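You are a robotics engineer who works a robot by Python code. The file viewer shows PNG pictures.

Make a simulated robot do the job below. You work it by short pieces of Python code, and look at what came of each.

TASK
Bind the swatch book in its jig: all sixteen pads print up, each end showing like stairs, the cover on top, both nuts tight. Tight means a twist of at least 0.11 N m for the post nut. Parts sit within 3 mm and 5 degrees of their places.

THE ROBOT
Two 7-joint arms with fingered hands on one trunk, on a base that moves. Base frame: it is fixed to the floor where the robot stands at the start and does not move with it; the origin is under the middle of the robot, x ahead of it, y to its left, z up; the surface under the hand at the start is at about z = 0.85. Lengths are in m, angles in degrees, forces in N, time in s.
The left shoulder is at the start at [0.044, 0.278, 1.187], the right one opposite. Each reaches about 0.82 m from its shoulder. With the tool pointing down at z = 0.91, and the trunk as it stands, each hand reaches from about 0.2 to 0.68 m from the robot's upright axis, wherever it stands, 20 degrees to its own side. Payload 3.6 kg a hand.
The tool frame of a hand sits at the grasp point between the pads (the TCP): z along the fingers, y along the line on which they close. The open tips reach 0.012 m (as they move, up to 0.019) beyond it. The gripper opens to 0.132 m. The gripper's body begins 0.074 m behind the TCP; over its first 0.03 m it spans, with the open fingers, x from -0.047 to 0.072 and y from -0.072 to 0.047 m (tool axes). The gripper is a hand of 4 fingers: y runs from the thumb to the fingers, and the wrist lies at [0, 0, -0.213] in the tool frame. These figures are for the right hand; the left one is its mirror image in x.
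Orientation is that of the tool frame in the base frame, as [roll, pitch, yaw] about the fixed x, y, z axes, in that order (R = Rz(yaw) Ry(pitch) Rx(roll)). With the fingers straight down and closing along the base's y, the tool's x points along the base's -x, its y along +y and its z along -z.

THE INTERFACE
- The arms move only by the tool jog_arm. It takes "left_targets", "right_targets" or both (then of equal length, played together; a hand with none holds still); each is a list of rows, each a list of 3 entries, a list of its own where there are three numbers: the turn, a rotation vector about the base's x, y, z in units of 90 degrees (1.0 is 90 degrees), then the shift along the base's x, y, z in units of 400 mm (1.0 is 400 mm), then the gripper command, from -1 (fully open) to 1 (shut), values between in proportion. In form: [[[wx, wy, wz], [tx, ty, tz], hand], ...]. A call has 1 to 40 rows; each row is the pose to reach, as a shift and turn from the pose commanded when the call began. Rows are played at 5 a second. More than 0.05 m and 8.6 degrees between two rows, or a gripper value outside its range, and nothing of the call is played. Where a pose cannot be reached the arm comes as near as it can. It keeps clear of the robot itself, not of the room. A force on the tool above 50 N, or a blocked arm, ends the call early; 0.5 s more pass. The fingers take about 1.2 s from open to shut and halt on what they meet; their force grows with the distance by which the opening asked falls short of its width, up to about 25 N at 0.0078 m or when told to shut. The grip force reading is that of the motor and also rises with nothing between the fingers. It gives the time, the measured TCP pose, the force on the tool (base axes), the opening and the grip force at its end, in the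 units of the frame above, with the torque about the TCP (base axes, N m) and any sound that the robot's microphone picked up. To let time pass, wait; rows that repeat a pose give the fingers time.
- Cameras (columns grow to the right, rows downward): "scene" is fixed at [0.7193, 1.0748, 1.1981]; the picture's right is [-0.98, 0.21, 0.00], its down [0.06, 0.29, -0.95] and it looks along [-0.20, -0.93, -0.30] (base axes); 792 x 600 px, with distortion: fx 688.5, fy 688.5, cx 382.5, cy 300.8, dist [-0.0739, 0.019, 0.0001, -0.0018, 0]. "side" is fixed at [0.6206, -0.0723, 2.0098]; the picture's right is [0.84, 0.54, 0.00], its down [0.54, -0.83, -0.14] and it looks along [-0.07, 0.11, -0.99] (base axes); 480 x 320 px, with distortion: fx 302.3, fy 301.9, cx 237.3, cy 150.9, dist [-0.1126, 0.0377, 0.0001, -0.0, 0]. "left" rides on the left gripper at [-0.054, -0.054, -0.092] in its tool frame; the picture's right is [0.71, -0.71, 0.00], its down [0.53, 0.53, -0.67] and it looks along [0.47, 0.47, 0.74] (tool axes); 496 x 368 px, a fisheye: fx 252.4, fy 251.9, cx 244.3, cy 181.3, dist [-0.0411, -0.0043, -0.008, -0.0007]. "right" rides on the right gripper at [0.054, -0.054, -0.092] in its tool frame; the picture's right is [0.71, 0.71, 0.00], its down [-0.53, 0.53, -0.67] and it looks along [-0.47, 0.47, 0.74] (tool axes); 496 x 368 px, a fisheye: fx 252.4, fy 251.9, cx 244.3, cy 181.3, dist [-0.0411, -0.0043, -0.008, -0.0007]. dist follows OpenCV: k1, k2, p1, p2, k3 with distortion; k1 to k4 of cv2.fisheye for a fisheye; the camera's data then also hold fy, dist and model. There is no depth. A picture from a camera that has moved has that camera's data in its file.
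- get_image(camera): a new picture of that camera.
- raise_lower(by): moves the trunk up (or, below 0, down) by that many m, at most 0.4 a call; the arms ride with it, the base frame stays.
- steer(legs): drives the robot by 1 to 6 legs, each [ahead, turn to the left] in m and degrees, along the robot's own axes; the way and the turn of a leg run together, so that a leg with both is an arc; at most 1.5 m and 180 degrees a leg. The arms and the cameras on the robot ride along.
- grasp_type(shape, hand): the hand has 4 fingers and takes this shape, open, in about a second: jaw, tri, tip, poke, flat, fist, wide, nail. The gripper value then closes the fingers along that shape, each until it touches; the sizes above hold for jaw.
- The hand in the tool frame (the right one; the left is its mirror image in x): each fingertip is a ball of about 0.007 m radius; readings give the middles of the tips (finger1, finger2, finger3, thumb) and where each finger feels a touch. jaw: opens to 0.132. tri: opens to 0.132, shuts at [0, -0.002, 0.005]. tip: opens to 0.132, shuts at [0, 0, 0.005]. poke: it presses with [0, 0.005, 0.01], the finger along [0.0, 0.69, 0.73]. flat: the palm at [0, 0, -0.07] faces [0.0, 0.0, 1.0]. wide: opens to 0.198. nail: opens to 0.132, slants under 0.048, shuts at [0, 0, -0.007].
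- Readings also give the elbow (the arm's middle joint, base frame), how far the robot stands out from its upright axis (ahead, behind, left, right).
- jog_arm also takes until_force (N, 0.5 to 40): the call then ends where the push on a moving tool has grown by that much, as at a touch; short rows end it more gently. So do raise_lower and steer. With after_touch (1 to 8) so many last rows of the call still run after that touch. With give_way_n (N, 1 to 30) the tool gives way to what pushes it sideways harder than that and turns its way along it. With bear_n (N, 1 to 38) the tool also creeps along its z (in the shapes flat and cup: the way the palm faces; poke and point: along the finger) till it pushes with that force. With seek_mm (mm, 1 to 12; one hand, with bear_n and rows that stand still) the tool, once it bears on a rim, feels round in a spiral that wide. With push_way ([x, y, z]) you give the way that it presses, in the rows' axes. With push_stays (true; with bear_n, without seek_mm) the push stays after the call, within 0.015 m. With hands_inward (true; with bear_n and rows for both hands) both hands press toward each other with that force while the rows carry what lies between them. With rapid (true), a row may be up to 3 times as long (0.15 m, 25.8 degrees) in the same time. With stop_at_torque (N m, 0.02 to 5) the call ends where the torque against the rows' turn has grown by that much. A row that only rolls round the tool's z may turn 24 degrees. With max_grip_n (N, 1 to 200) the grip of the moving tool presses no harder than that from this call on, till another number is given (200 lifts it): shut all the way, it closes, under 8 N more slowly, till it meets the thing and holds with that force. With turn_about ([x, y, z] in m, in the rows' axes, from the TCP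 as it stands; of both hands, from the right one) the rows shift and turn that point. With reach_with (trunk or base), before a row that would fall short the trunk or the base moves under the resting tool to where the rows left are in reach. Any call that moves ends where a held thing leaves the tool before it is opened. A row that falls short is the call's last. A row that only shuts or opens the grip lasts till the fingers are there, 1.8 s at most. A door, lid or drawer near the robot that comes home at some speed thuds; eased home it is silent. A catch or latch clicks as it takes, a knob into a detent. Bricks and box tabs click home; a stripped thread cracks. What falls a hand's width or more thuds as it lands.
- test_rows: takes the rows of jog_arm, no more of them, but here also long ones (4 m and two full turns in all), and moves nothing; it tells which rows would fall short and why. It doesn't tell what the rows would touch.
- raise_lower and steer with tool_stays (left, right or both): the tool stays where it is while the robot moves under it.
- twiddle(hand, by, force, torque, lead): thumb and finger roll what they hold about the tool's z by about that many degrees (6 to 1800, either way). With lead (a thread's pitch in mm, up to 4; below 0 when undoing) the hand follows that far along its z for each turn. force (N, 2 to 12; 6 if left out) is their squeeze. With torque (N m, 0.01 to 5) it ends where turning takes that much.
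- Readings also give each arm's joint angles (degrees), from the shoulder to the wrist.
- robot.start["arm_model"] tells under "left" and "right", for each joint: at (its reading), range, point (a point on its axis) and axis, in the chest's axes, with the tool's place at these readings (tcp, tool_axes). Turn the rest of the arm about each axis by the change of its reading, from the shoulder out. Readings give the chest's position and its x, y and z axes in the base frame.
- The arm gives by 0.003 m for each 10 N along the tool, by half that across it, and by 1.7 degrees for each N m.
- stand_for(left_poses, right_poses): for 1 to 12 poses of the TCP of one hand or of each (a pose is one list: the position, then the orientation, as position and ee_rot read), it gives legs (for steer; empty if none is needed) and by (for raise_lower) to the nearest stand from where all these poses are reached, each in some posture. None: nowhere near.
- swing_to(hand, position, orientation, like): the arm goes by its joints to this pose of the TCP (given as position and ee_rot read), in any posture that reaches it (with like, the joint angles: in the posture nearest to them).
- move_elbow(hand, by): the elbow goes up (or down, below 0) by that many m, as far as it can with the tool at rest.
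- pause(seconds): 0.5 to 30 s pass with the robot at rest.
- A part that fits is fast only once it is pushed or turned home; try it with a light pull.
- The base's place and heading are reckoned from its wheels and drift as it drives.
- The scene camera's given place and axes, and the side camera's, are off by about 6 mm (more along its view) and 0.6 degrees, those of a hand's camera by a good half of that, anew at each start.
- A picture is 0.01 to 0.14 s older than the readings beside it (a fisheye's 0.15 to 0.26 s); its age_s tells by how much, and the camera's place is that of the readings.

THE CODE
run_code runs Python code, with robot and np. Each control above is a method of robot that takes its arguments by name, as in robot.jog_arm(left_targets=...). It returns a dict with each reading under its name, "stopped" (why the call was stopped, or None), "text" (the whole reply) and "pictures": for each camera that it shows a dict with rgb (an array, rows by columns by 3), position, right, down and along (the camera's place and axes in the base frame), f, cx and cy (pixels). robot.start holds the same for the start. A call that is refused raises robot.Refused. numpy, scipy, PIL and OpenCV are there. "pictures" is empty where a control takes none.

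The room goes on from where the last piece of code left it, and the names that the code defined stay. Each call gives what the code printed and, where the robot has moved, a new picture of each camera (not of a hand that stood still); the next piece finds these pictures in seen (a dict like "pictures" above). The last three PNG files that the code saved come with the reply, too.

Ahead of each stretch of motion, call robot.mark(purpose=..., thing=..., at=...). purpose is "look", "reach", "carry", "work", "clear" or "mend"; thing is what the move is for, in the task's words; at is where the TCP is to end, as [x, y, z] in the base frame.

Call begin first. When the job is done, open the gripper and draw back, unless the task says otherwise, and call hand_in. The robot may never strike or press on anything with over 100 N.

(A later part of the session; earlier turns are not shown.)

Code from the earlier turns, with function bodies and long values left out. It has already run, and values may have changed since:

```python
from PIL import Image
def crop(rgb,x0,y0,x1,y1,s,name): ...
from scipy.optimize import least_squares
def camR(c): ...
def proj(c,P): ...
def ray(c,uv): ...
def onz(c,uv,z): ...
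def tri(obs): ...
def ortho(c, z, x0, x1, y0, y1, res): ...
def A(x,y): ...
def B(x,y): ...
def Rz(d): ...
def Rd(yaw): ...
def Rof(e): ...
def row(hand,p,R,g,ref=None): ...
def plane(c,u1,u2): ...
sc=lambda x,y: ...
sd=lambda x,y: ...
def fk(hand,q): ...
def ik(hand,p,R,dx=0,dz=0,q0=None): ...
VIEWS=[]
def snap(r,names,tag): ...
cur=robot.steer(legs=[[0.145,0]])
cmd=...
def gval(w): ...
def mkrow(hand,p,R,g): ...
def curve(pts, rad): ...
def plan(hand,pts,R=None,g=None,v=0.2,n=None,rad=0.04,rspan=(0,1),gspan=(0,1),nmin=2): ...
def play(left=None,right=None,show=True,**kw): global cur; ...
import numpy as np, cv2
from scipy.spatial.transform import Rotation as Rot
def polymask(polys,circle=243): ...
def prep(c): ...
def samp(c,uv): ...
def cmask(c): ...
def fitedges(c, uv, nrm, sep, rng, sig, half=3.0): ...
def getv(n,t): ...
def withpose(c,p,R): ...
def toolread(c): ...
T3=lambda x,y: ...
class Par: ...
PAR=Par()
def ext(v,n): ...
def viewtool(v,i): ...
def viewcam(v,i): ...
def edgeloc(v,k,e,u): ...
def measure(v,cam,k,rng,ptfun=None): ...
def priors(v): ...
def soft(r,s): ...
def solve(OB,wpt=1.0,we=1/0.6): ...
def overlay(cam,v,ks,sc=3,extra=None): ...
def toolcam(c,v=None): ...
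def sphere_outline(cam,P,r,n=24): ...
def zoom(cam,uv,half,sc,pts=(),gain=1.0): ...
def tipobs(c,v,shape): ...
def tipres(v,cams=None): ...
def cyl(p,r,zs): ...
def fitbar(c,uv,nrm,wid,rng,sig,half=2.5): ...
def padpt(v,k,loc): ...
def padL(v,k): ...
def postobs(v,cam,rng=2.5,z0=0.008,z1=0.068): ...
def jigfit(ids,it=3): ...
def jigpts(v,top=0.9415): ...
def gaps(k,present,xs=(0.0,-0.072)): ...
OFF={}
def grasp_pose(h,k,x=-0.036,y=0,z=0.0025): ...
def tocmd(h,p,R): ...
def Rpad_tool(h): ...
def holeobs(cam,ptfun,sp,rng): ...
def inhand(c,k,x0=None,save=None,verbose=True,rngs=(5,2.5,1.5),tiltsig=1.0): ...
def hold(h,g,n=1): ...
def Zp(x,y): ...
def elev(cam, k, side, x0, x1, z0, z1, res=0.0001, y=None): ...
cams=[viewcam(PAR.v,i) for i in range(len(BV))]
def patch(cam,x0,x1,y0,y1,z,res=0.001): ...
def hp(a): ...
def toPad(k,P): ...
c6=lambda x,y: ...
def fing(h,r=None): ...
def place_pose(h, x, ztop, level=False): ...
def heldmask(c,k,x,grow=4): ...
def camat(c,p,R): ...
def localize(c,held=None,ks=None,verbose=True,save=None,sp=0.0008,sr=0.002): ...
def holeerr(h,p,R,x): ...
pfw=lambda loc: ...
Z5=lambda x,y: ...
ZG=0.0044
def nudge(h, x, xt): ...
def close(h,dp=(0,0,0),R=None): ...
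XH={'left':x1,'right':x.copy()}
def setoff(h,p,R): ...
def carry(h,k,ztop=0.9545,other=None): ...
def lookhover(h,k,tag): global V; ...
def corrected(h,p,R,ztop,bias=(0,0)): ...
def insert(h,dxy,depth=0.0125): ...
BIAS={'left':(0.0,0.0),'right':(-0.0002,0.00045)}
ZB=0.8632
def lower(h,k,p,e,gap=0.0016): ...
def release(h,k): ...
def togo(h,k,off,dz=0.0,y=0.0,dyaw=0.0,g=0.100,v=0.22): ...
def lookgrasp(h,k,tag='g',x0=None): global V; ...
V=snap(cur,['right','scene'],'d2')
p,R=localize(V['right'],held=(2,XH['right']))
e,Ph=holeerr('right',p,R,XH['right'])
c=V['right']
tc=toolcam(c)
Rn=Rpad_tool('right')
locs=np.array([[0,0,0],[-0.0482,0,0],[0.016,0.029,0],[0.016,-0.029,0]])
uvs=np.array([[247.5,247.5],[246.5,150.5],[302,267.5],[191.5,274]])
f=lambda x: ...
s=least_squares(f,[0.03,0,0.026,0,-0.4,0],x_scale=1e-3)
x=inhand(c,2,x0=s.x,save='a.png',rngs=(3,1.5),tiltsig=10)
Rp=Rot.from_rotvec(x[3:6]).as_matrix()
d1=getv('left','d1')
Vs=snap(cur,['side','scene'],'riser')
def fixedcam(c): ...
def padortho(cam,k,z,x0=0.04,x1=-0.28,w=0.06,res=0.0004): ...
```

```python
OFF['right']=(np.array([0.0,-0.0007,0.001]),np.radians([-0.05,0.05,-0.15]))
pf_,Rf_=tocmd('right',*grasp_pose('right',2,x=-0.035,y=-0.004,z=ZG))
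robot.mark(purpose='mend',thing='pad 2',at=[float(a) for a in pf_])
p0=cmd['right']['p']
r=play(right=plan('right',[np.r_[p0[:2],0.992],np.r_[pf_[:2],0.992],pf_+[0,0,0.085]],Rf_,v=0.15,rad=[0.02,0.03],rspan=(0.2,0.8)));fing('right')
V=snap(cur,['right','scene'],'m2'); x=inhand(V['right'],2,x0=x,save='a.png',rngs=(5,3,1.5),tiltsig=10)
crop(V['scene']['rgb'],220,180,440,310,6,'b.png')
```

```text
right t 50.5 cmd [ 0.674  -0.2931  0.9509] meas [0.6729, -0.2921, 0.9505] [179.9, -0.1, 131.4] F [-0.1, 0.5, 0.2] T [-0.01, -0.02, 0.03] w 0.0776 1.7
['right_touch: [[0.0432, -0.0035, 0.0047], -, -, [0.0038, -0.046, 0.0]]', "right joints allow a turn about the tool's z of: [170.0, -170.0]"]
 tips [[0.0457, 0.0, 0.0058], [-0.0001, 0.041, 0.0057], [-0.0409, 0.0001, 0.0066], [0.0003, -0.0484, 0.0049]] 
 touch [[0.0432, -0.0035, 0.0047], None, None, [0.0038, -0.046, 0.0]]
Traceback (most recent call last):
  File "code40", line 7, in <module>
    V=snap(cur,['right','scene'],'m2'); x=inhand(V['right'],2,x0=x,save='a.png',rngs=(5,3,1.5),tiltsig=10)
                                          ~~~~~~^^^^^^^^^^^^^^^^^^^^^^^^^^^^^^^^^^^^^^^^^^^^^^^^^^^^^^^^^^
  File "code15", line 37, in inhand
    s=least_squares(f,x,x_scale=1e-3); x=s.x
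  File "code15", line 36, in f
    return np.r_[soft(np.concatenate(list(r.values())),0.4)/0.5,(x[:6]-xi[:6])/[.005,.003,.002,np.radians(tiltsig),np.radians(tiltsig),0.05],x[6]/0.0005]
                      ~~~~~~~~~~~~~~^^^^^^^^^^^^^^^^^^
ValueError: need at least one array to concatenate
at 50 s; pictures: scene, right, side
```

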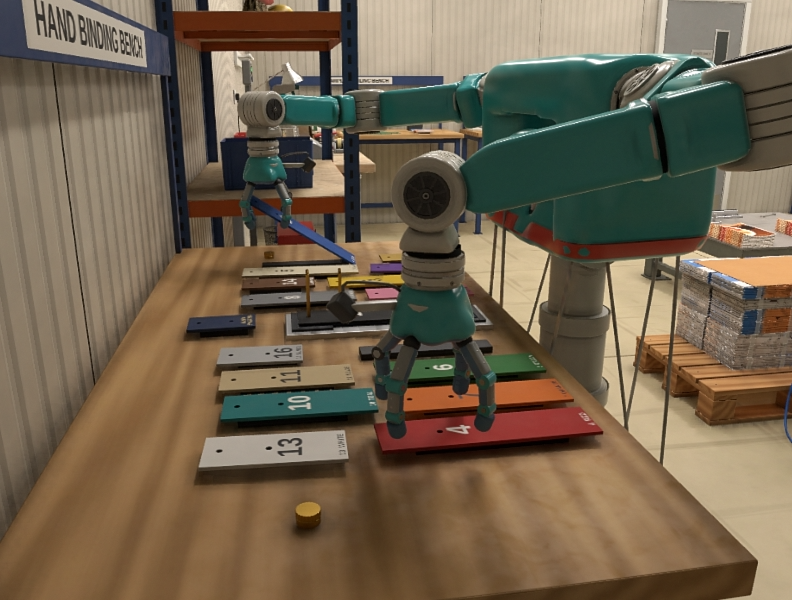

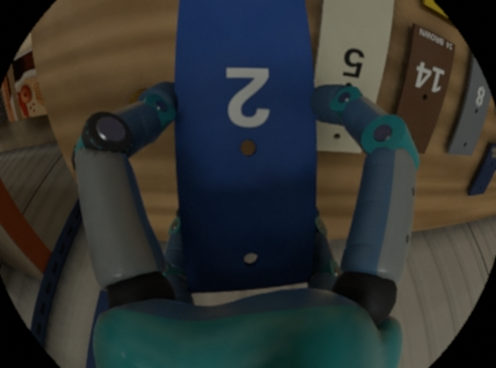

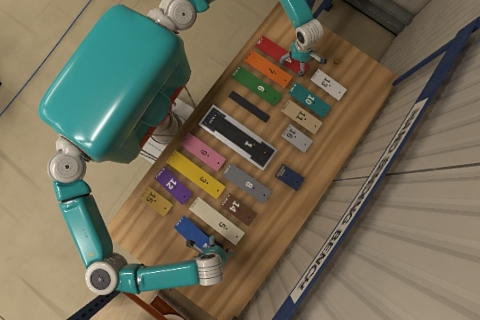

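```python
c=V['right']; tc=toolcam(c)
uvs=np.array([[250,258],[247.5,147.5],[309,287.5],[192,293]])
f=lambda x:(proj(tc,(locs@Rot.from_rotvec(x[3:6]).as_matrix().T+x[:3])@Rn.T)-uvs).ravel()
s=least_squares(f,[0.03,0,0.026,0,-0.4,0],x_scale=1e-3);print(s.x,s.fun)
x=inhand(c,2,x0=s.x,save='a.png',rngs=(3,1.5),tiltsig=10)
p,R=localize(c,held=(2,x)); Rp=Rot.from_rotvec(x[3:6]).as_matrix()
for sy in(1,-1):
    Pt=np.array([[a,sy*0.029,-0.004] for a in(0.016,-0.07,-0.233)])@Rp.T+x[:3]; Pw=p+Pt@Rn.T@R.T; print(Pt*1000,'\n',np.c_[toPad(2,Pw),Pw[:,2]])
crop(V['scene']['rgb'],220,180,440,310,6,'b.png')
```

```text
[ 0.0229  0.001   0.0346 -0.0526 -0.6844  0.011 ] [ 0.4232  1.6505  0.1132  1.8519  2.4207 -2.2301 -2.976  -1.5689]
inhand right 2 hole0 mm [22.89  0.35 34.54] rot [ -1.72 -36.13   0.08] r 3.0 {'e2': (24, 0.0, 0.72), 'e3': (1, -0.0, 0.0)}
loc right [ 0.6726 -0.2937  0.9507] [179.87  -0.11 131.4 ] vs reading [ 0.4  -1.41  0.66] [ 0.03 -0.03  0.03] n 115 med 0.12 sd [0.43 0.24 0.44]
[[  38.399    29.3949   39.9205]
 [ -31.0659   28.5024  -10.773 ]
 [-162.726    26.8108 -106.855 ]] 
 [[   1.9851   25.2735    0.9908]
 [ -67.4685   24.5361    0.94  ]
 [-199.1072   23.1385    0.8439]]
[[  37.9398  -28.5799   41.5704]
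 [ -31.5251  -29.4723   -9.1231]
 [-163.1852  -31.1639 -105.2051]] 
 [[   1.519   -32.7057    0.9922]
 [ -67.9345  -33.4431    0.9415]
 [-199.5732  -34.8407    0.8454]]
at 50 s; pictures: a.png, b.png
```

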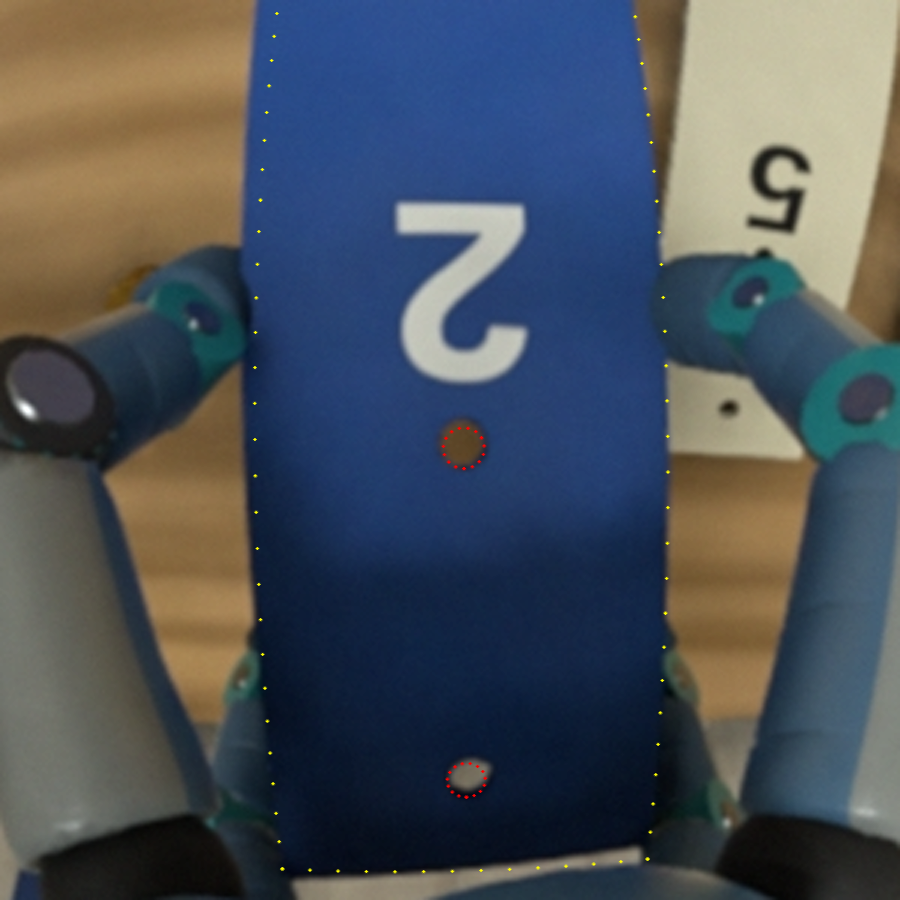

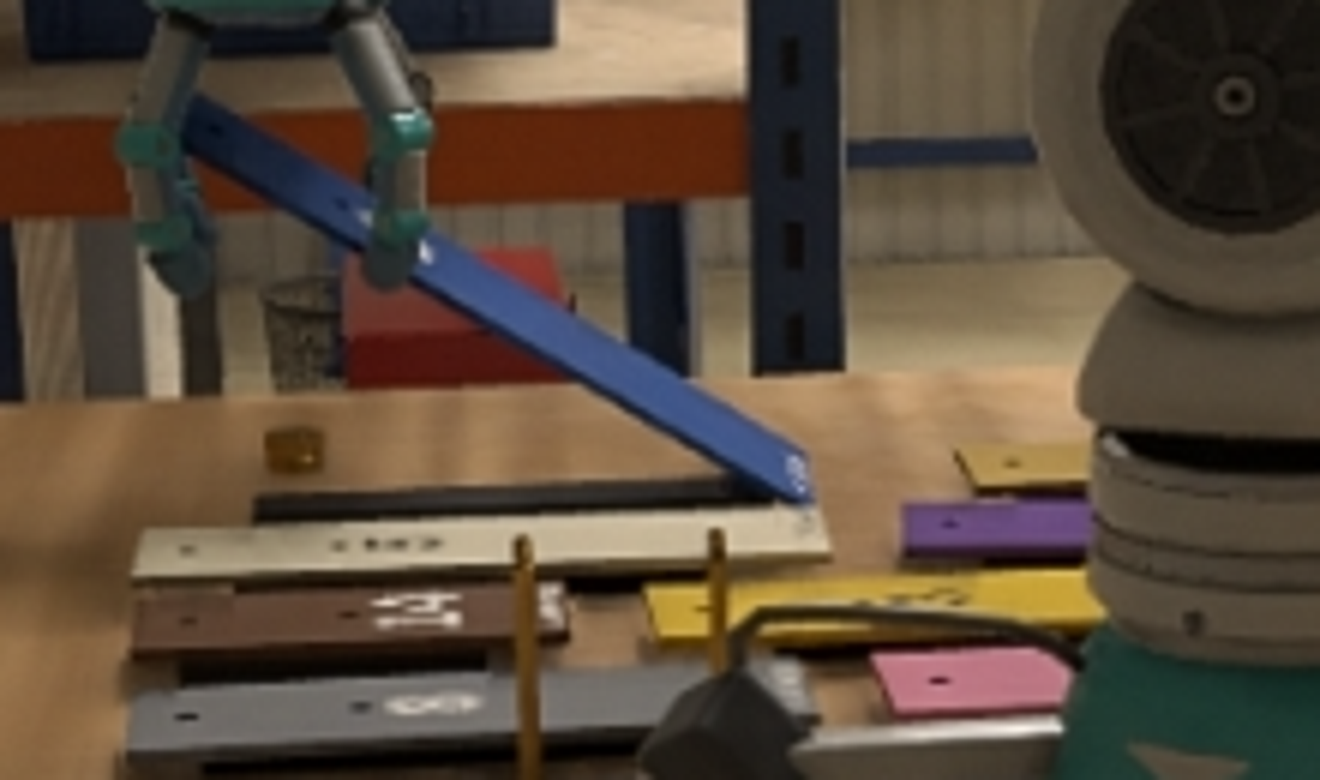

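```python
p0=cmd['right']['p']; R0=cmd['right']['R']; g=cmd['right']['g']
pe=np.r_[p0[0]+0.001,p0[1],pf_[2]]
L=[]
for u in np.linspace(0,1,17)[1:]:
    s_=3*u*u-2*u**3; pp=p0+(pe-p0)*s_; hh=pp[2]-pe[2]
    L.append((pp,R0,gval(np.interp(hh,[0,0.004,0.03,0.045],[0.088,0.086,0.082,0.0765]))))
L.append((pe,R0,gval(0.096)))
r=play(right=L);fing('right')
V=snap(cur,['right','scene'],'m2b');crop(V['scene']['rgb'],220,200,440,310,6,'b.png')
x=inhand(V['right'],2,x0=np.array([0.035,0,-0.0044,0,0,0]),save='a.png',rngs=(7,3,1.5),tiltsig=3)
```

```text
right t 54.7 cmd [ 0.675  -0.2931  0.8659] meas [0.6742, -0.2931, 0.8648] [180.0, -0.1, 131.4] F [0.3, 0.2, 0.3] T [0.01, -0.03, -0.01] w 0.0955 0.2
["right joints allow a turn about the tool's z of: [190.0, -170.0]"]
 tips [[0.0549, -0.0005, 0.0056], [-0.0005, 0.0546, 0.0047], [-0.0541, -0.0007, 0.0048], [0.0003, -0.0545, 0.0059]] 
 touch None
inhand right 2 hole0 mm [33.89 -0.2  -3.05] rot [0.03 0.02 0.21] r 3.13 {'e0': (22, -0.01, 0.08), 'e2': (40, -0.01, 0.11), 'e3': (40, 0.0, 0.09), 'h0': (20, -0.12, 0.14), 'h1': (20, 0.09, 0.21)}
at 55 s; pictures: scene, right, side, b.png, a.png
```

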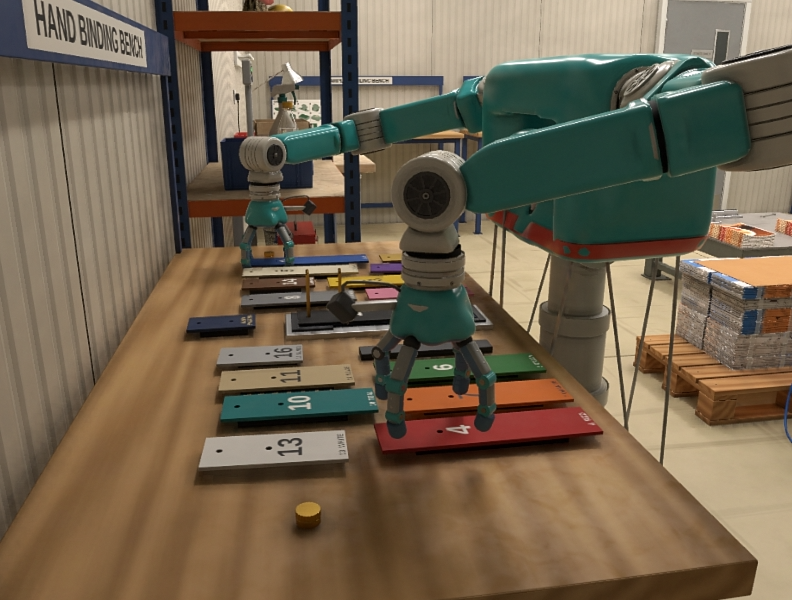

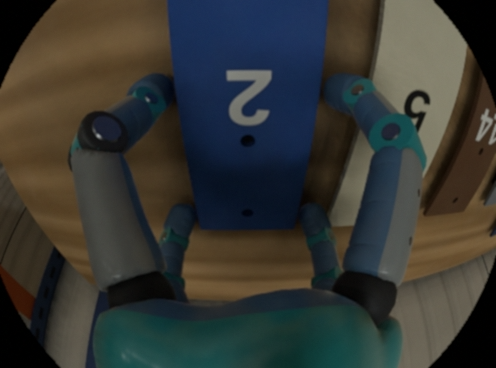

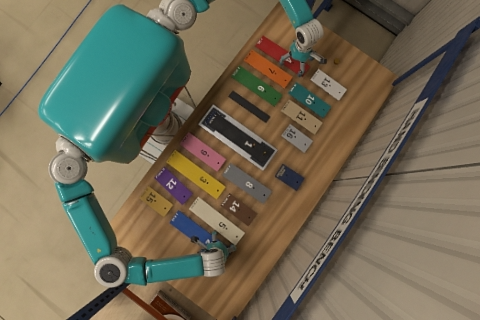

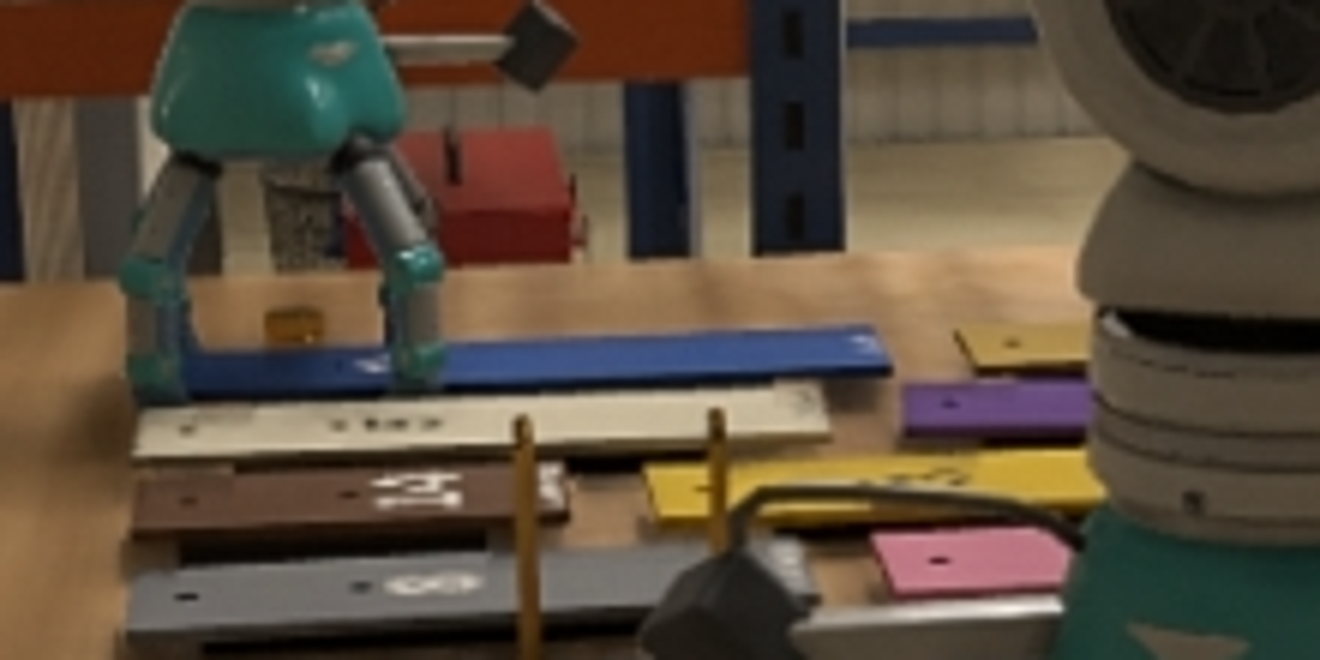

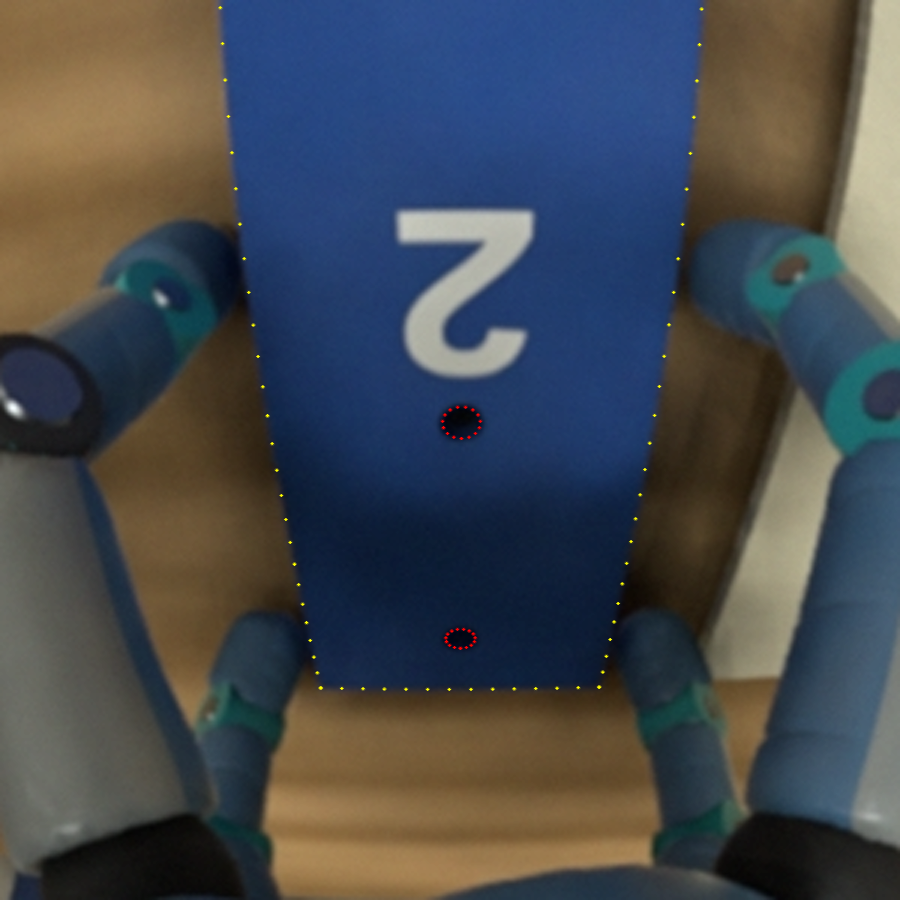

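```python
def ztcp(x): return x[2]+0.5*x[0]*x[4]
def close(h,dp=(0,0,0),F=12.0):
    c=cmd[h]; p=c['p']+dp; R=c['R']
    L=([(p,R,c['g'])] if np.linalg.norm(dp)>0 else [])+[(p,R,gval(w)) for w in (0.086,0.080,0.073,0.073)]
    r=play(**{h:L},max_grip_n=F); fing(h); return r
c=cmd['right']; r=play(right=plan('right',[c['p']+[-0.001,0,0.0016]],n=2))
x=lookgrasp('right',2,'g',x0=np.array([0.035,0,-0.0044,0,0,0]))
if -0.0053<ztcp(x)<-0.0038:
    close('right'); x=lookgrasp('right',2,'c',x0=x); XH['right']=x.copy()
```

```text
right t 55.4 cmd [ 0.674  -0.2931  0.8675] meas [0.6747, -0.2926, 0.8674] [180.0, -0.1, 131.4] F [0.8, 0.5, 0.2] T [-0.01, 0.0, 0.0] w 0.096 0.0
["right joints allow a turn about the tool's z of: [190.0, -170.0]"]
inhand right 2 hole0 mm [34.32 -0.3  -4.13] rot [-0.14  0.05  0.17] r 3.1 {'e0': (22, 0.02, 0.13), 'e2': (40, -0.02, 0.12), 'e3': (38, 0.03, 0.1), 'h0': (20, -0.08, 0.12), 'h1': (20, 0.05, 0.21)}
right t 57.0 cmd [ 0.674  -0.2931  0.8675] meas [0.6746, -0.2928, 0.867] [179.9, -0.1, 131.4] F [0.1, 0.4, -0.5] T [-0.02, 0.03, 0.04] w 0.0808 12.2
['left_mean force: [0.07, 0.18, 0.0]', 'right_mean force: [0.01, 0.08, 0.25]', 'right_touch: [[0.0428, -0.0037, 0.0052], [-0.0023, 0.0441, 0.0049], [-0.0437, 0.0024, 0.0055], [0.0027, -0.0439, 0.0055]]', "right joints allow a turn about the tool's z of: [190.0, -170.0]"]
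 tips [[0.0458, 0.0004, 0.0045], [-0.0005, 0.0466, 0.005], [-0.0459, -0.0001, 0.0051], [0.0004, -0.048, 0.0049]] 
 touch [[0.0428, -0.0037, 0.0052], [-0.0023, 0.0441, 0.0049], [-0.0437, 0.0024, 0.0055], [0.0027, -0.0439, 0.0055]]
inhand right 2 hole0 mm [33.6   0.07 -3.76] rot [ 0.42 -0.04  0.55] r 3.04 {'e0': (22, 0.08, 0.09), 'e2': (37, -0.01, 0.17), 'e3': (36, 0.02, 0.09), 'h0': (20, -0.04, 0.18), 'h1': (20, 0.06, 0.24)}
at 57 s; pictures: scene, right, side, a.png
```

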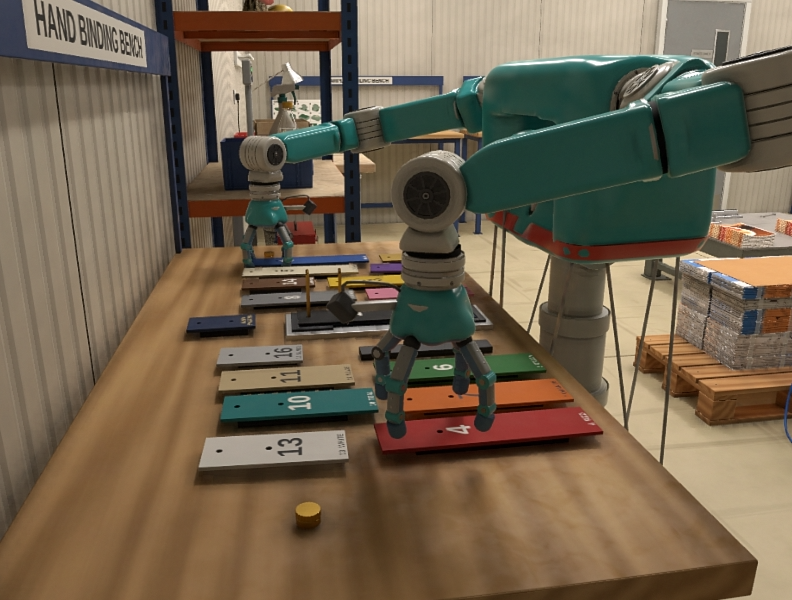

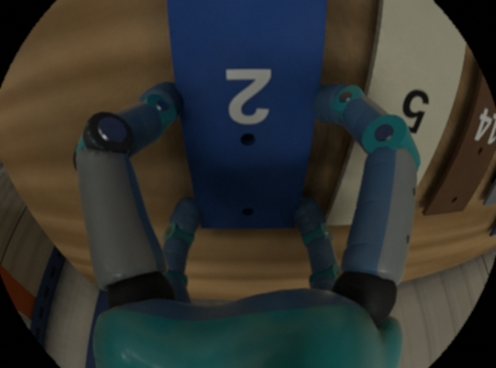

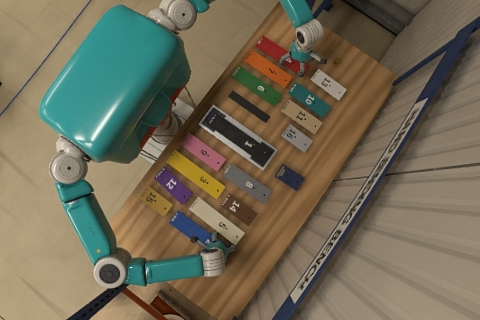

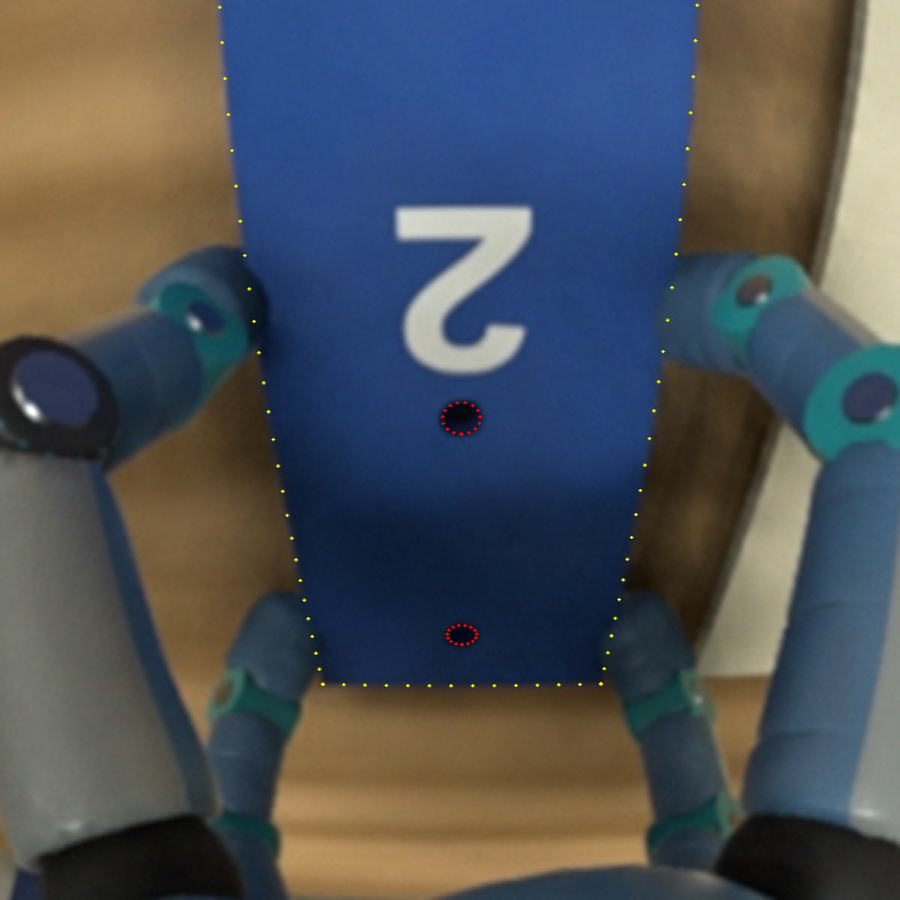

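```python
JOFF={'left':(np.array([0.0001,0.0008,-0.0003]),np.array([0,0,0.0011])),'right':(np.array([-0.0011,0.0005,0.001]),np.radians([0,0,0.05]))}
REF={'right':V['right']}
def slip(h):
    a,b=[cv2.GaussianBlur(c['rgb'].astype(np.float32).sum(-1),(0,0),0.7) for c in (REF[h],V[h])]
    y0,y1=(62,130) if h=='right' else (184,226)
    Wm=np.eye(2,3,dtype=np.float32); Wm[0,2]=220; Wm[1,2]=y0
    try:
        cc,Wm=cv2.findTransformECC(a[y0:y1,220:275],b,Wm,cv2.MOTION_TRANSLATION,(3,50,1e-5),None,1); print('print moved px',(Wm[:,2]-[220,y0]).round(2),round(cc,3))
    except Exception as ex: print('ecc failed')
OFF['right']=JOFF['right']
r=carry('right',2,ztop=0.9505)
p,R,e,x=lookhover('right',2,'h'); slip('right')
```

```text
right t 60.9 cmd [0.5992 0.096  0.9533] meas [0.5984, 0.0961, 0.9538] [180.0, 0.0, 131.0] F [0.5, -0.7, -0.3] T [-0.01, -0.04, 0.01] w 0.0807 11.7
['right_touch: [[0.043, -0.003, 0.0051], [-0.0027, 0.0438, 0.0051], [-0.0443, 0.0032, 0.0055], [0.0032, -0.0451, 0.005]]', "right joints allow a turn about the tool's z of: [140.0, -200.0]"]
 tips [[0.0458, 0.0004, 0.0045], [-0.0005, 0.0466, 0.005], [-0.0459, -0.0001, 0.0051], [0.0004, -0.048, 0.0049]] 
 touch [[0.043, -0.003, 0.0051], [-0.0027, 0.0438, 0.0051], [-0.0443, 0.0032, 0.0055], [0.0032, -0.0451, 0.005]]
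inhand right 2 hole0 mm [34.15  0.1  -4.03] rot [ 0.3  -0.13  0.5 ] r 3.25 {'e0': (22, 0.11, 0.18), 'e2': (37, -0.03, 0.18), 'e3': (37, 0.03, 0.19), 'h0': (19, -0.18, 1.11), 'h1': (20, 0.13, 0.28)}
loc right [0.5965 0.097  0.9532] [-179.99    0.02  130.96] vs reading [-1.88  1.21 -0.33] [ 0.06 -0.01  0.03] n 267 med 0.25 sd [0.23 0.23 0.14]
holes minus posts mm [[-1.54, 0.36], [-1.53, 0.48]] top z [0.9495 0.9494]
print moved px [ 0.24 -0.  ] 0.994
at 61 s; pictures: scene, right, side, b.png
```

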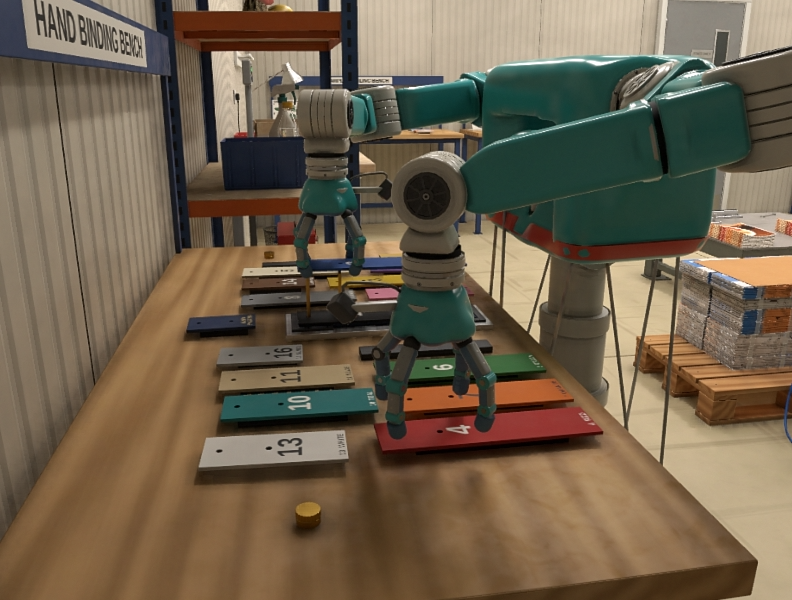

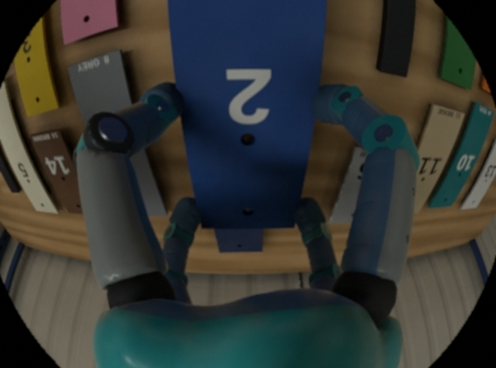

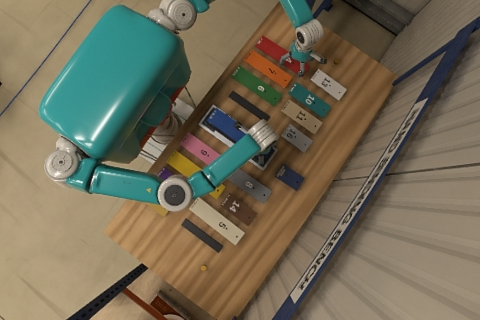

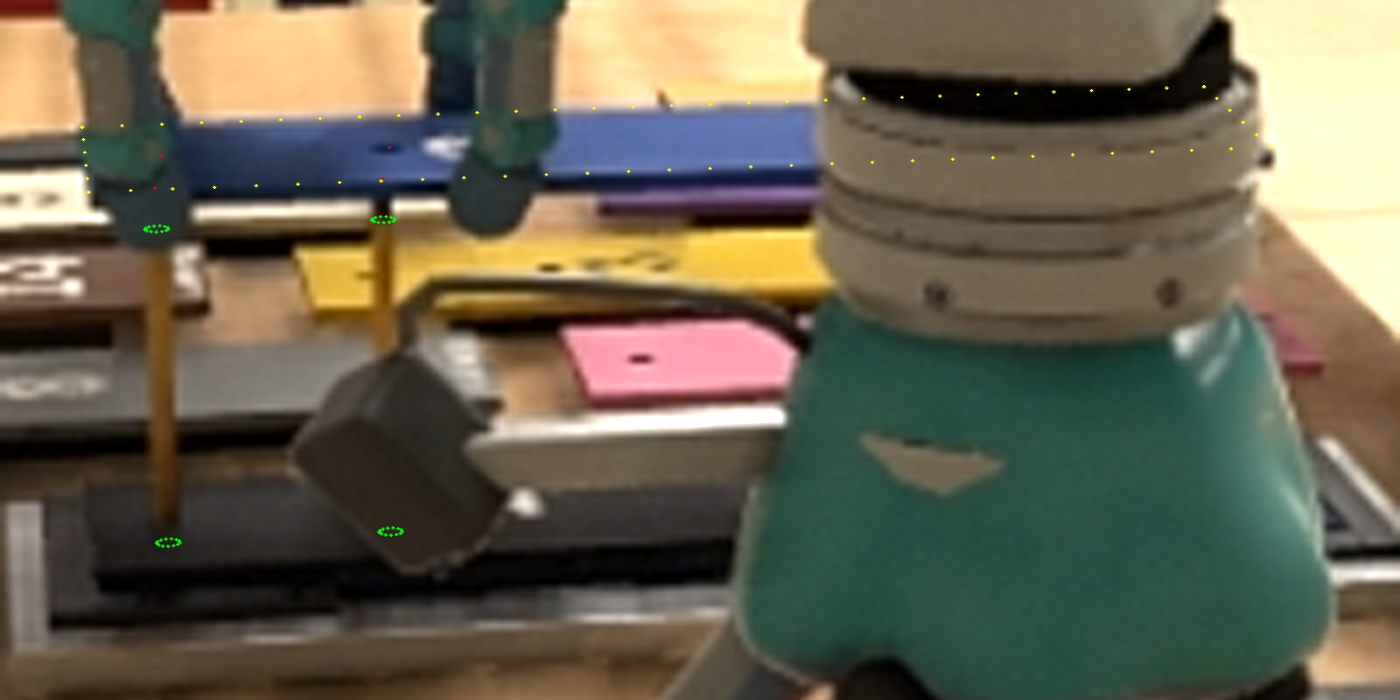

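```python
def postx(c,z0=0.02,z1=0.06):
    cam=fixedcam(c); out=[]
    for loc,uv,nr,o in postobs(PAR.v,cam,2.0,z0,z1):
        if len(o)<3: out.append(None); continue
        Pw=padpt(PAR.v,0,loc); sx=((proj(cam,Pw+[1e-3,0,0])-proj(cam,Pw))*nr).sum(1)
        out.append((len(o),float(np.median(o/sx).round(2)),float(np.std(o/sx).round(2))))
    return out
for c in VIEWS:
    if c['name']=='scene': print(c['tag'],postx(c,0.025,0.058))
a=getv('scene','pre2');b=getv('scene','m2b')
Image.fromarray(np.vstack([zoom(a,(310,310),30,14,[],2.2)[100:740],zoom(b,(310,310),30,14,[],2.2)[100:740]])).save('a.png')
Vl=snap(cur,['left'],'watch'); Image.fromarray(zoom(Vl['left'],(430,150),70,7,[],1.5)).save('b.png')
```

```text
start [(10, -0.07, 0.1), (14, -0.15, 0.15)]
stand [(10, -0.0, 0.1), (14, -0.0, 0.07)]
g1 [(10, -0.0, 0.07), None]
c1 [(10, -0.0, 0.06), None]
m1 [(11, -0.0, 0.1), (12, -0.0, 0.07)]
l1 [(10, -0.0, 0.07), None]
h1 [(11, -0.0, 0.15), (14, -0.0, 0.06)]
i1 [(9, -0.15, 0.12), (15, -0.0, 0.07)]
d1 [None, (14, 0.91, 0.09)]
pre2 [(10, 0.82, 0.24), None]
h2 [(9, 0.9, 0.25), None]
hh2 [(9, 0.9, 0.23), None]
i2 [(8, 0.3, 0.21), None]
d2 [(9, 0.15, 0.19), None]
riser [(9, 0.15, 0.16), None]
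m2 [(11, 0.15, 0.18), None]
m2b [(11, 0.15, 0.15), None]
h2 [(9, 0.15, 0.17), None]
at 61 s; pictures: a.png, b.png
```

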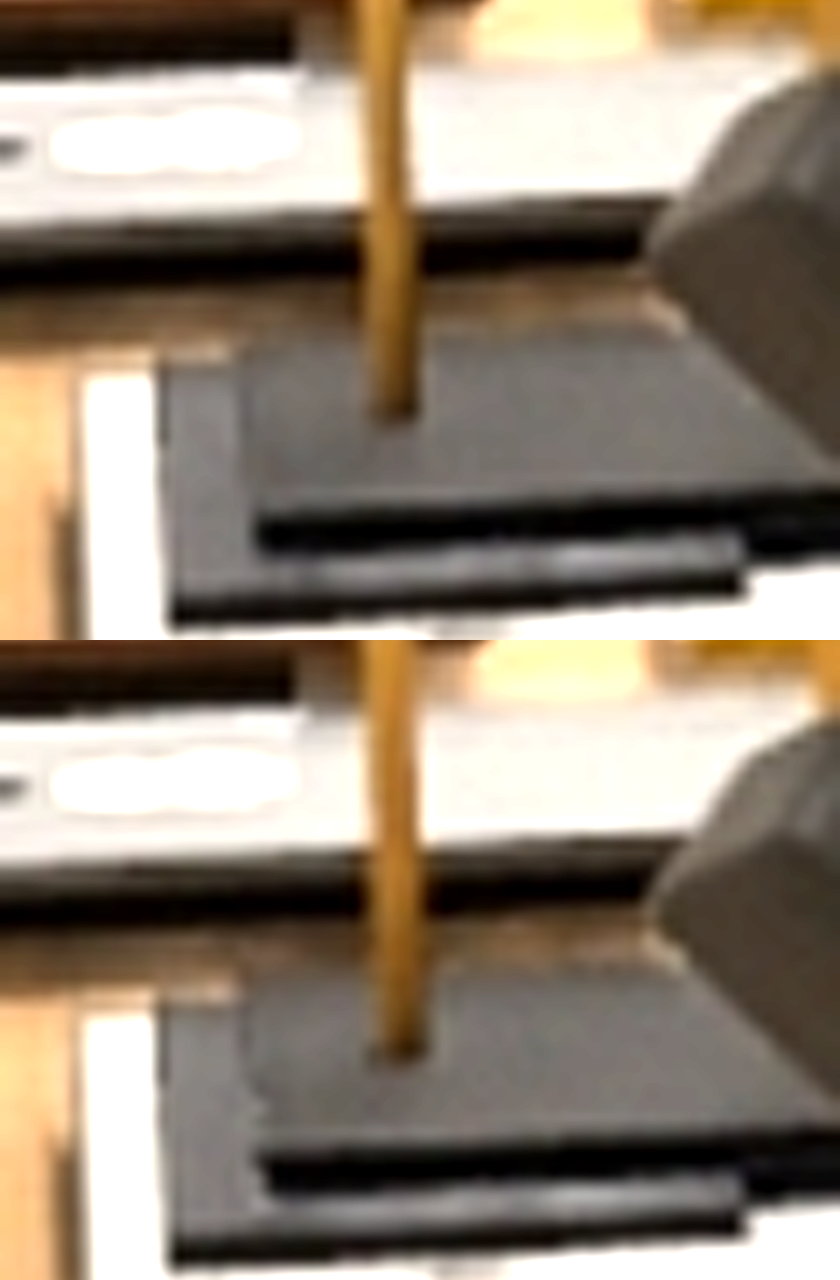

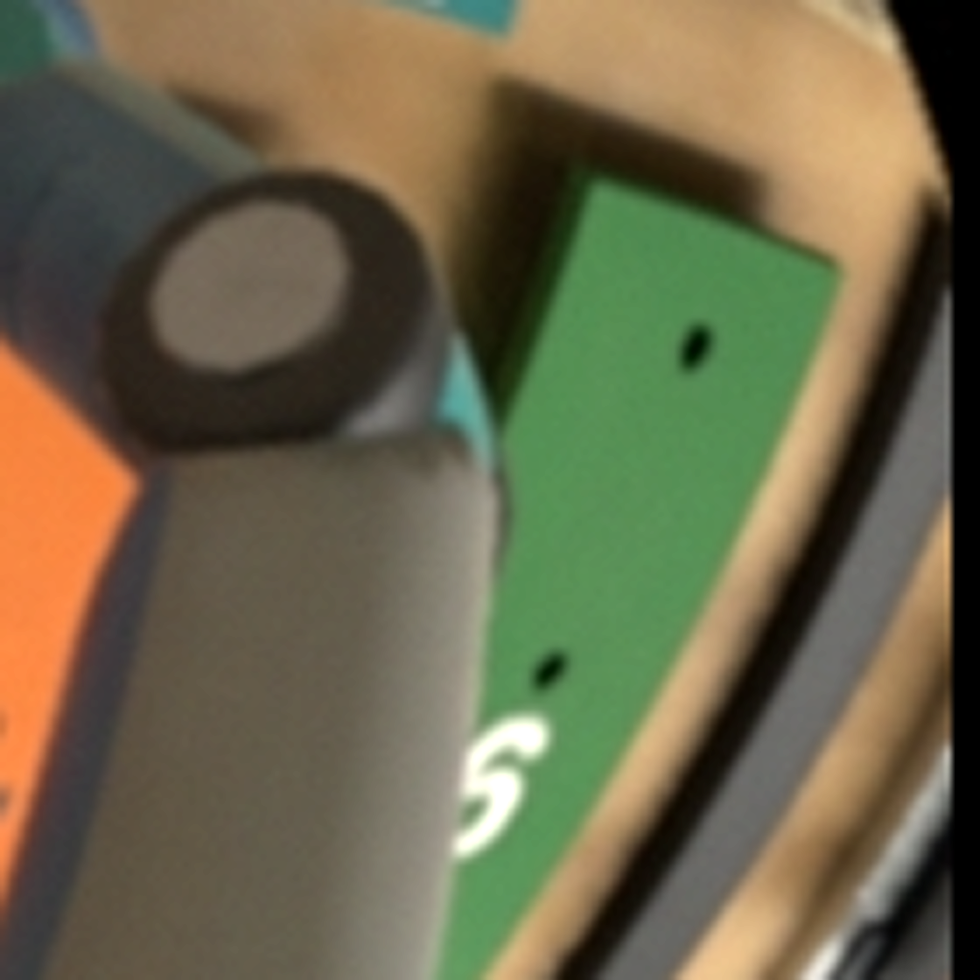

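```python
def insert(h,dxy,D,thr=2.5,step=0.0011,R=None):
    c=cmd[h]; R=c['R'] if R is None else R; n=int(np.ceil(D/step)); L=[(c['p']+[dxy[0]*0.7,dxy[1]*0.7,-0.0003],R,c['g'])]
    L+=[(c['p']+[dxy[0],dxy[1],-D*(i+1)/n],R,c['g']) for i in range(n)]
    r=play(**{h:L},until_force=thr); return r
def tipzoom(h,p,R,name='a.png'):
    cam=camat(V[h],p,R); Image.fromarray(zoom(cam,(246,178) if h=='right' else (247,134),60,7,jigpts(PAR.v,0.9425)[2:3],2.5)).save(name)
r=insert('right',(0.0014,0.0),0.0088)
p,R,e,x=lookhover('right',2,'i'); slip('right'); print(postx(V['scene'],0.025,0.058)); tipzoom('right',p,R)
```

```text
right t 63.2 cmd [0.6006 0.096  0.9445] meas [0.5996, 0.0959, 0.9438] [180.0, 0.1, 131.0] F [0.9, -0.4, -0.7] T [0.02, -0.04, 0.02] w 0.0808 12.0
['right_touch: [[0.0431, -0.0033, 0.0057], [-0.0024, 0.0443, 0.0049], [-0.0438, 0.0031, 0.0047], [0.0033, -0.0451, 0.0058]]', "right joints allow a turn about the tool's z of: [140.0, -200.0]"]
inhand right 2 hole0 mm [34.01  0.2  -4.  ] rot [-0.24 -0.35  0.51] r 3.0 {'e0': (22, 0.02, 0.27), 'e2': (37, 0.01, 0.14), 'e3': (37, 0.01, 0.17)}
loc right [0.5975 0.0962 0.9441] [179.96   0.04 130.95] vs reading [-1.87  0.63  0.5 ] [ 0.06 -0.03  0.03] n 273 med 0.25 sd [0.21 0.22 0.13]
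holes minus posts mm [[-0.56, -0.37], [-0.55, -0.25]] top z [0.9403 0.9403]
print moved px [ 0.29 -0.25] 0.994
[(9, 0.15, 0.22), None]
at 63 s; pictures: scene, right, side, b.png, a.png
```

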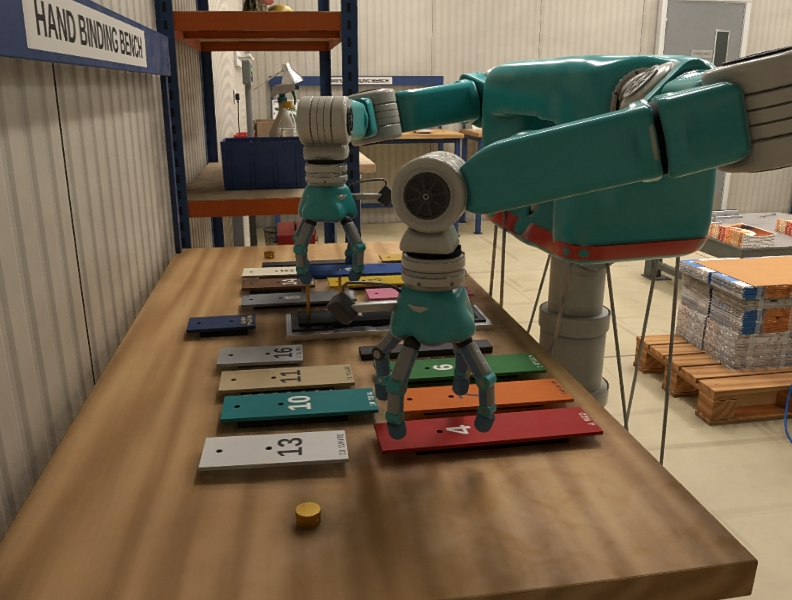

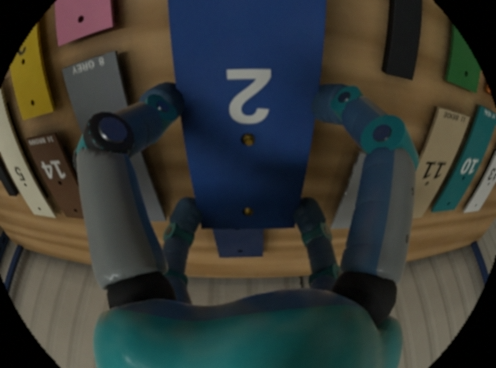

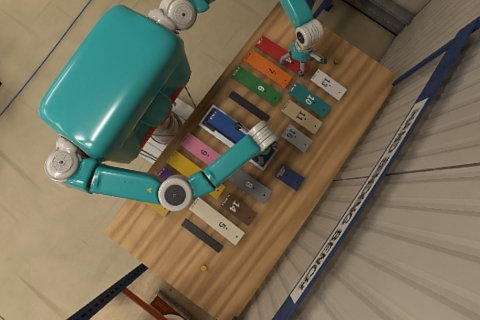

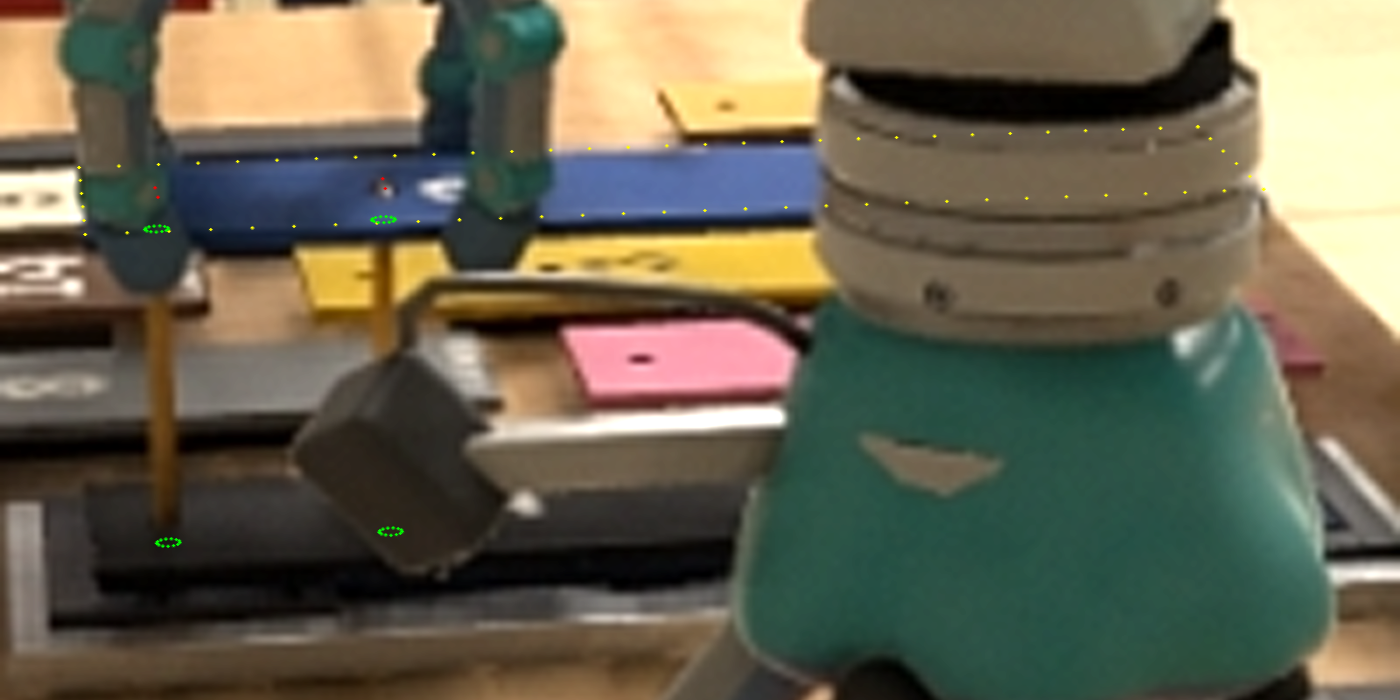

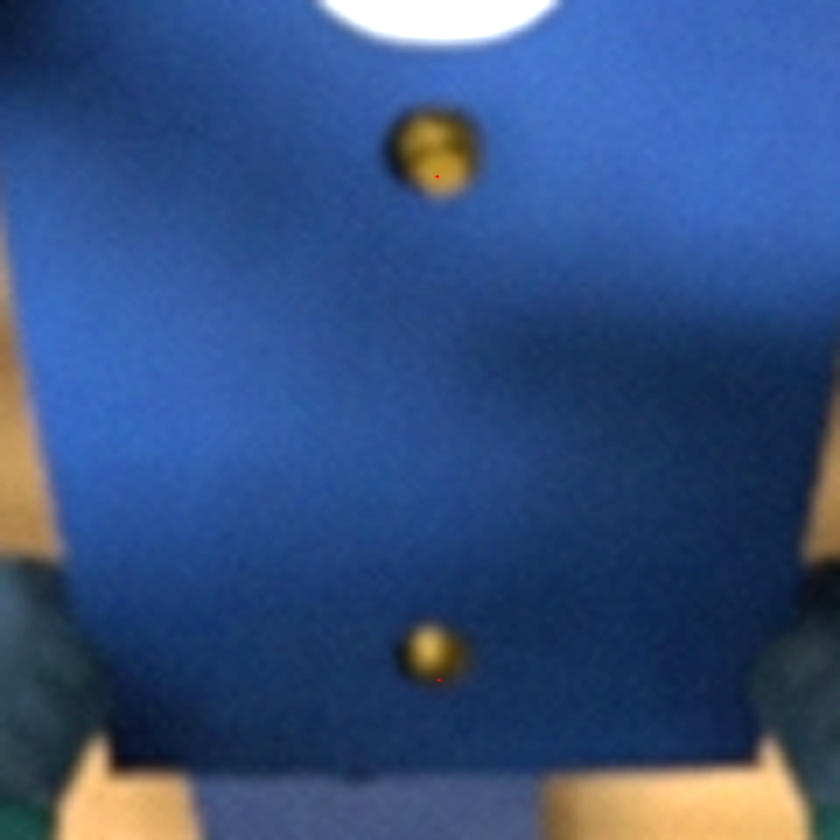

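```python
r=insert('right',(0.0002,0.0003),0.007,thr=2.5,step=0.0005); fing('right')
p,R,e,x=lookhover('right',2,'s'); slip('right'); print(postx(V['scene'],0.02,0.05)); tipzoom('right',p,R)
```

```text
right t 66.7 cmd [0.6008 0.0963 0.9375] meas [0.6002, 0.0973, 0.9373] [180.0, 0.0, 131.0] F [-0.1, 0.5, -0.5] T [-0.05, -0.04, 0.03] w 0.0808 11.6
['right_touch: [[0.043, -0.0029, 0.006], [-0.0036, 0.044, 0.0045], [-0.0427, 0.0027, 0.0045], [0.0027, -0.0453, 0.0058]]', "right joints allow a turn about the tool's z of: [140.0, -200.0]"]
 tips [[0.0456, 0.0003, 0.0062], [-0.0005, 0.0466, 0.005], [-0.0459, -0.0001, 0.0051], [0.0, -0.0472, 0.0058]] 
 touch [[0.043, -0.0029, 0.006], [-0.0036, 0.044, 0.0045], [-0.0427, 0.0027, 0.0045], [0.0027, -0.0453, 0.0058]]
inhand right 2 hole0 mm [33.86  0.2  -3.95] rot [-0.2  -0.38  0.5 ] r 3.0 {'e0': (22, 0.03, 0.14), 'e2': (37, -0.0, 0.13), 'e3': (36, 0.02, 0.11)}
loc right [0.5976 0.0969 0.938 ] [179.95   0.05 130.95] vs reading [-1.75  0.18  0.58] [ 0.02 -0.01  0.03] n 270 med 0.25 sd [0.2  0.22 0.13]
holes minus posts mm [[-0.46, 0.25], [-0.46, 0.38]] top z [0.9343 0.9342]
print moved px [ 0.31 -0.24] 0.994
[(10, 0.15, 0.25), None]
at 67 s; pictures: scene, right, side, b.png, a.png
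```

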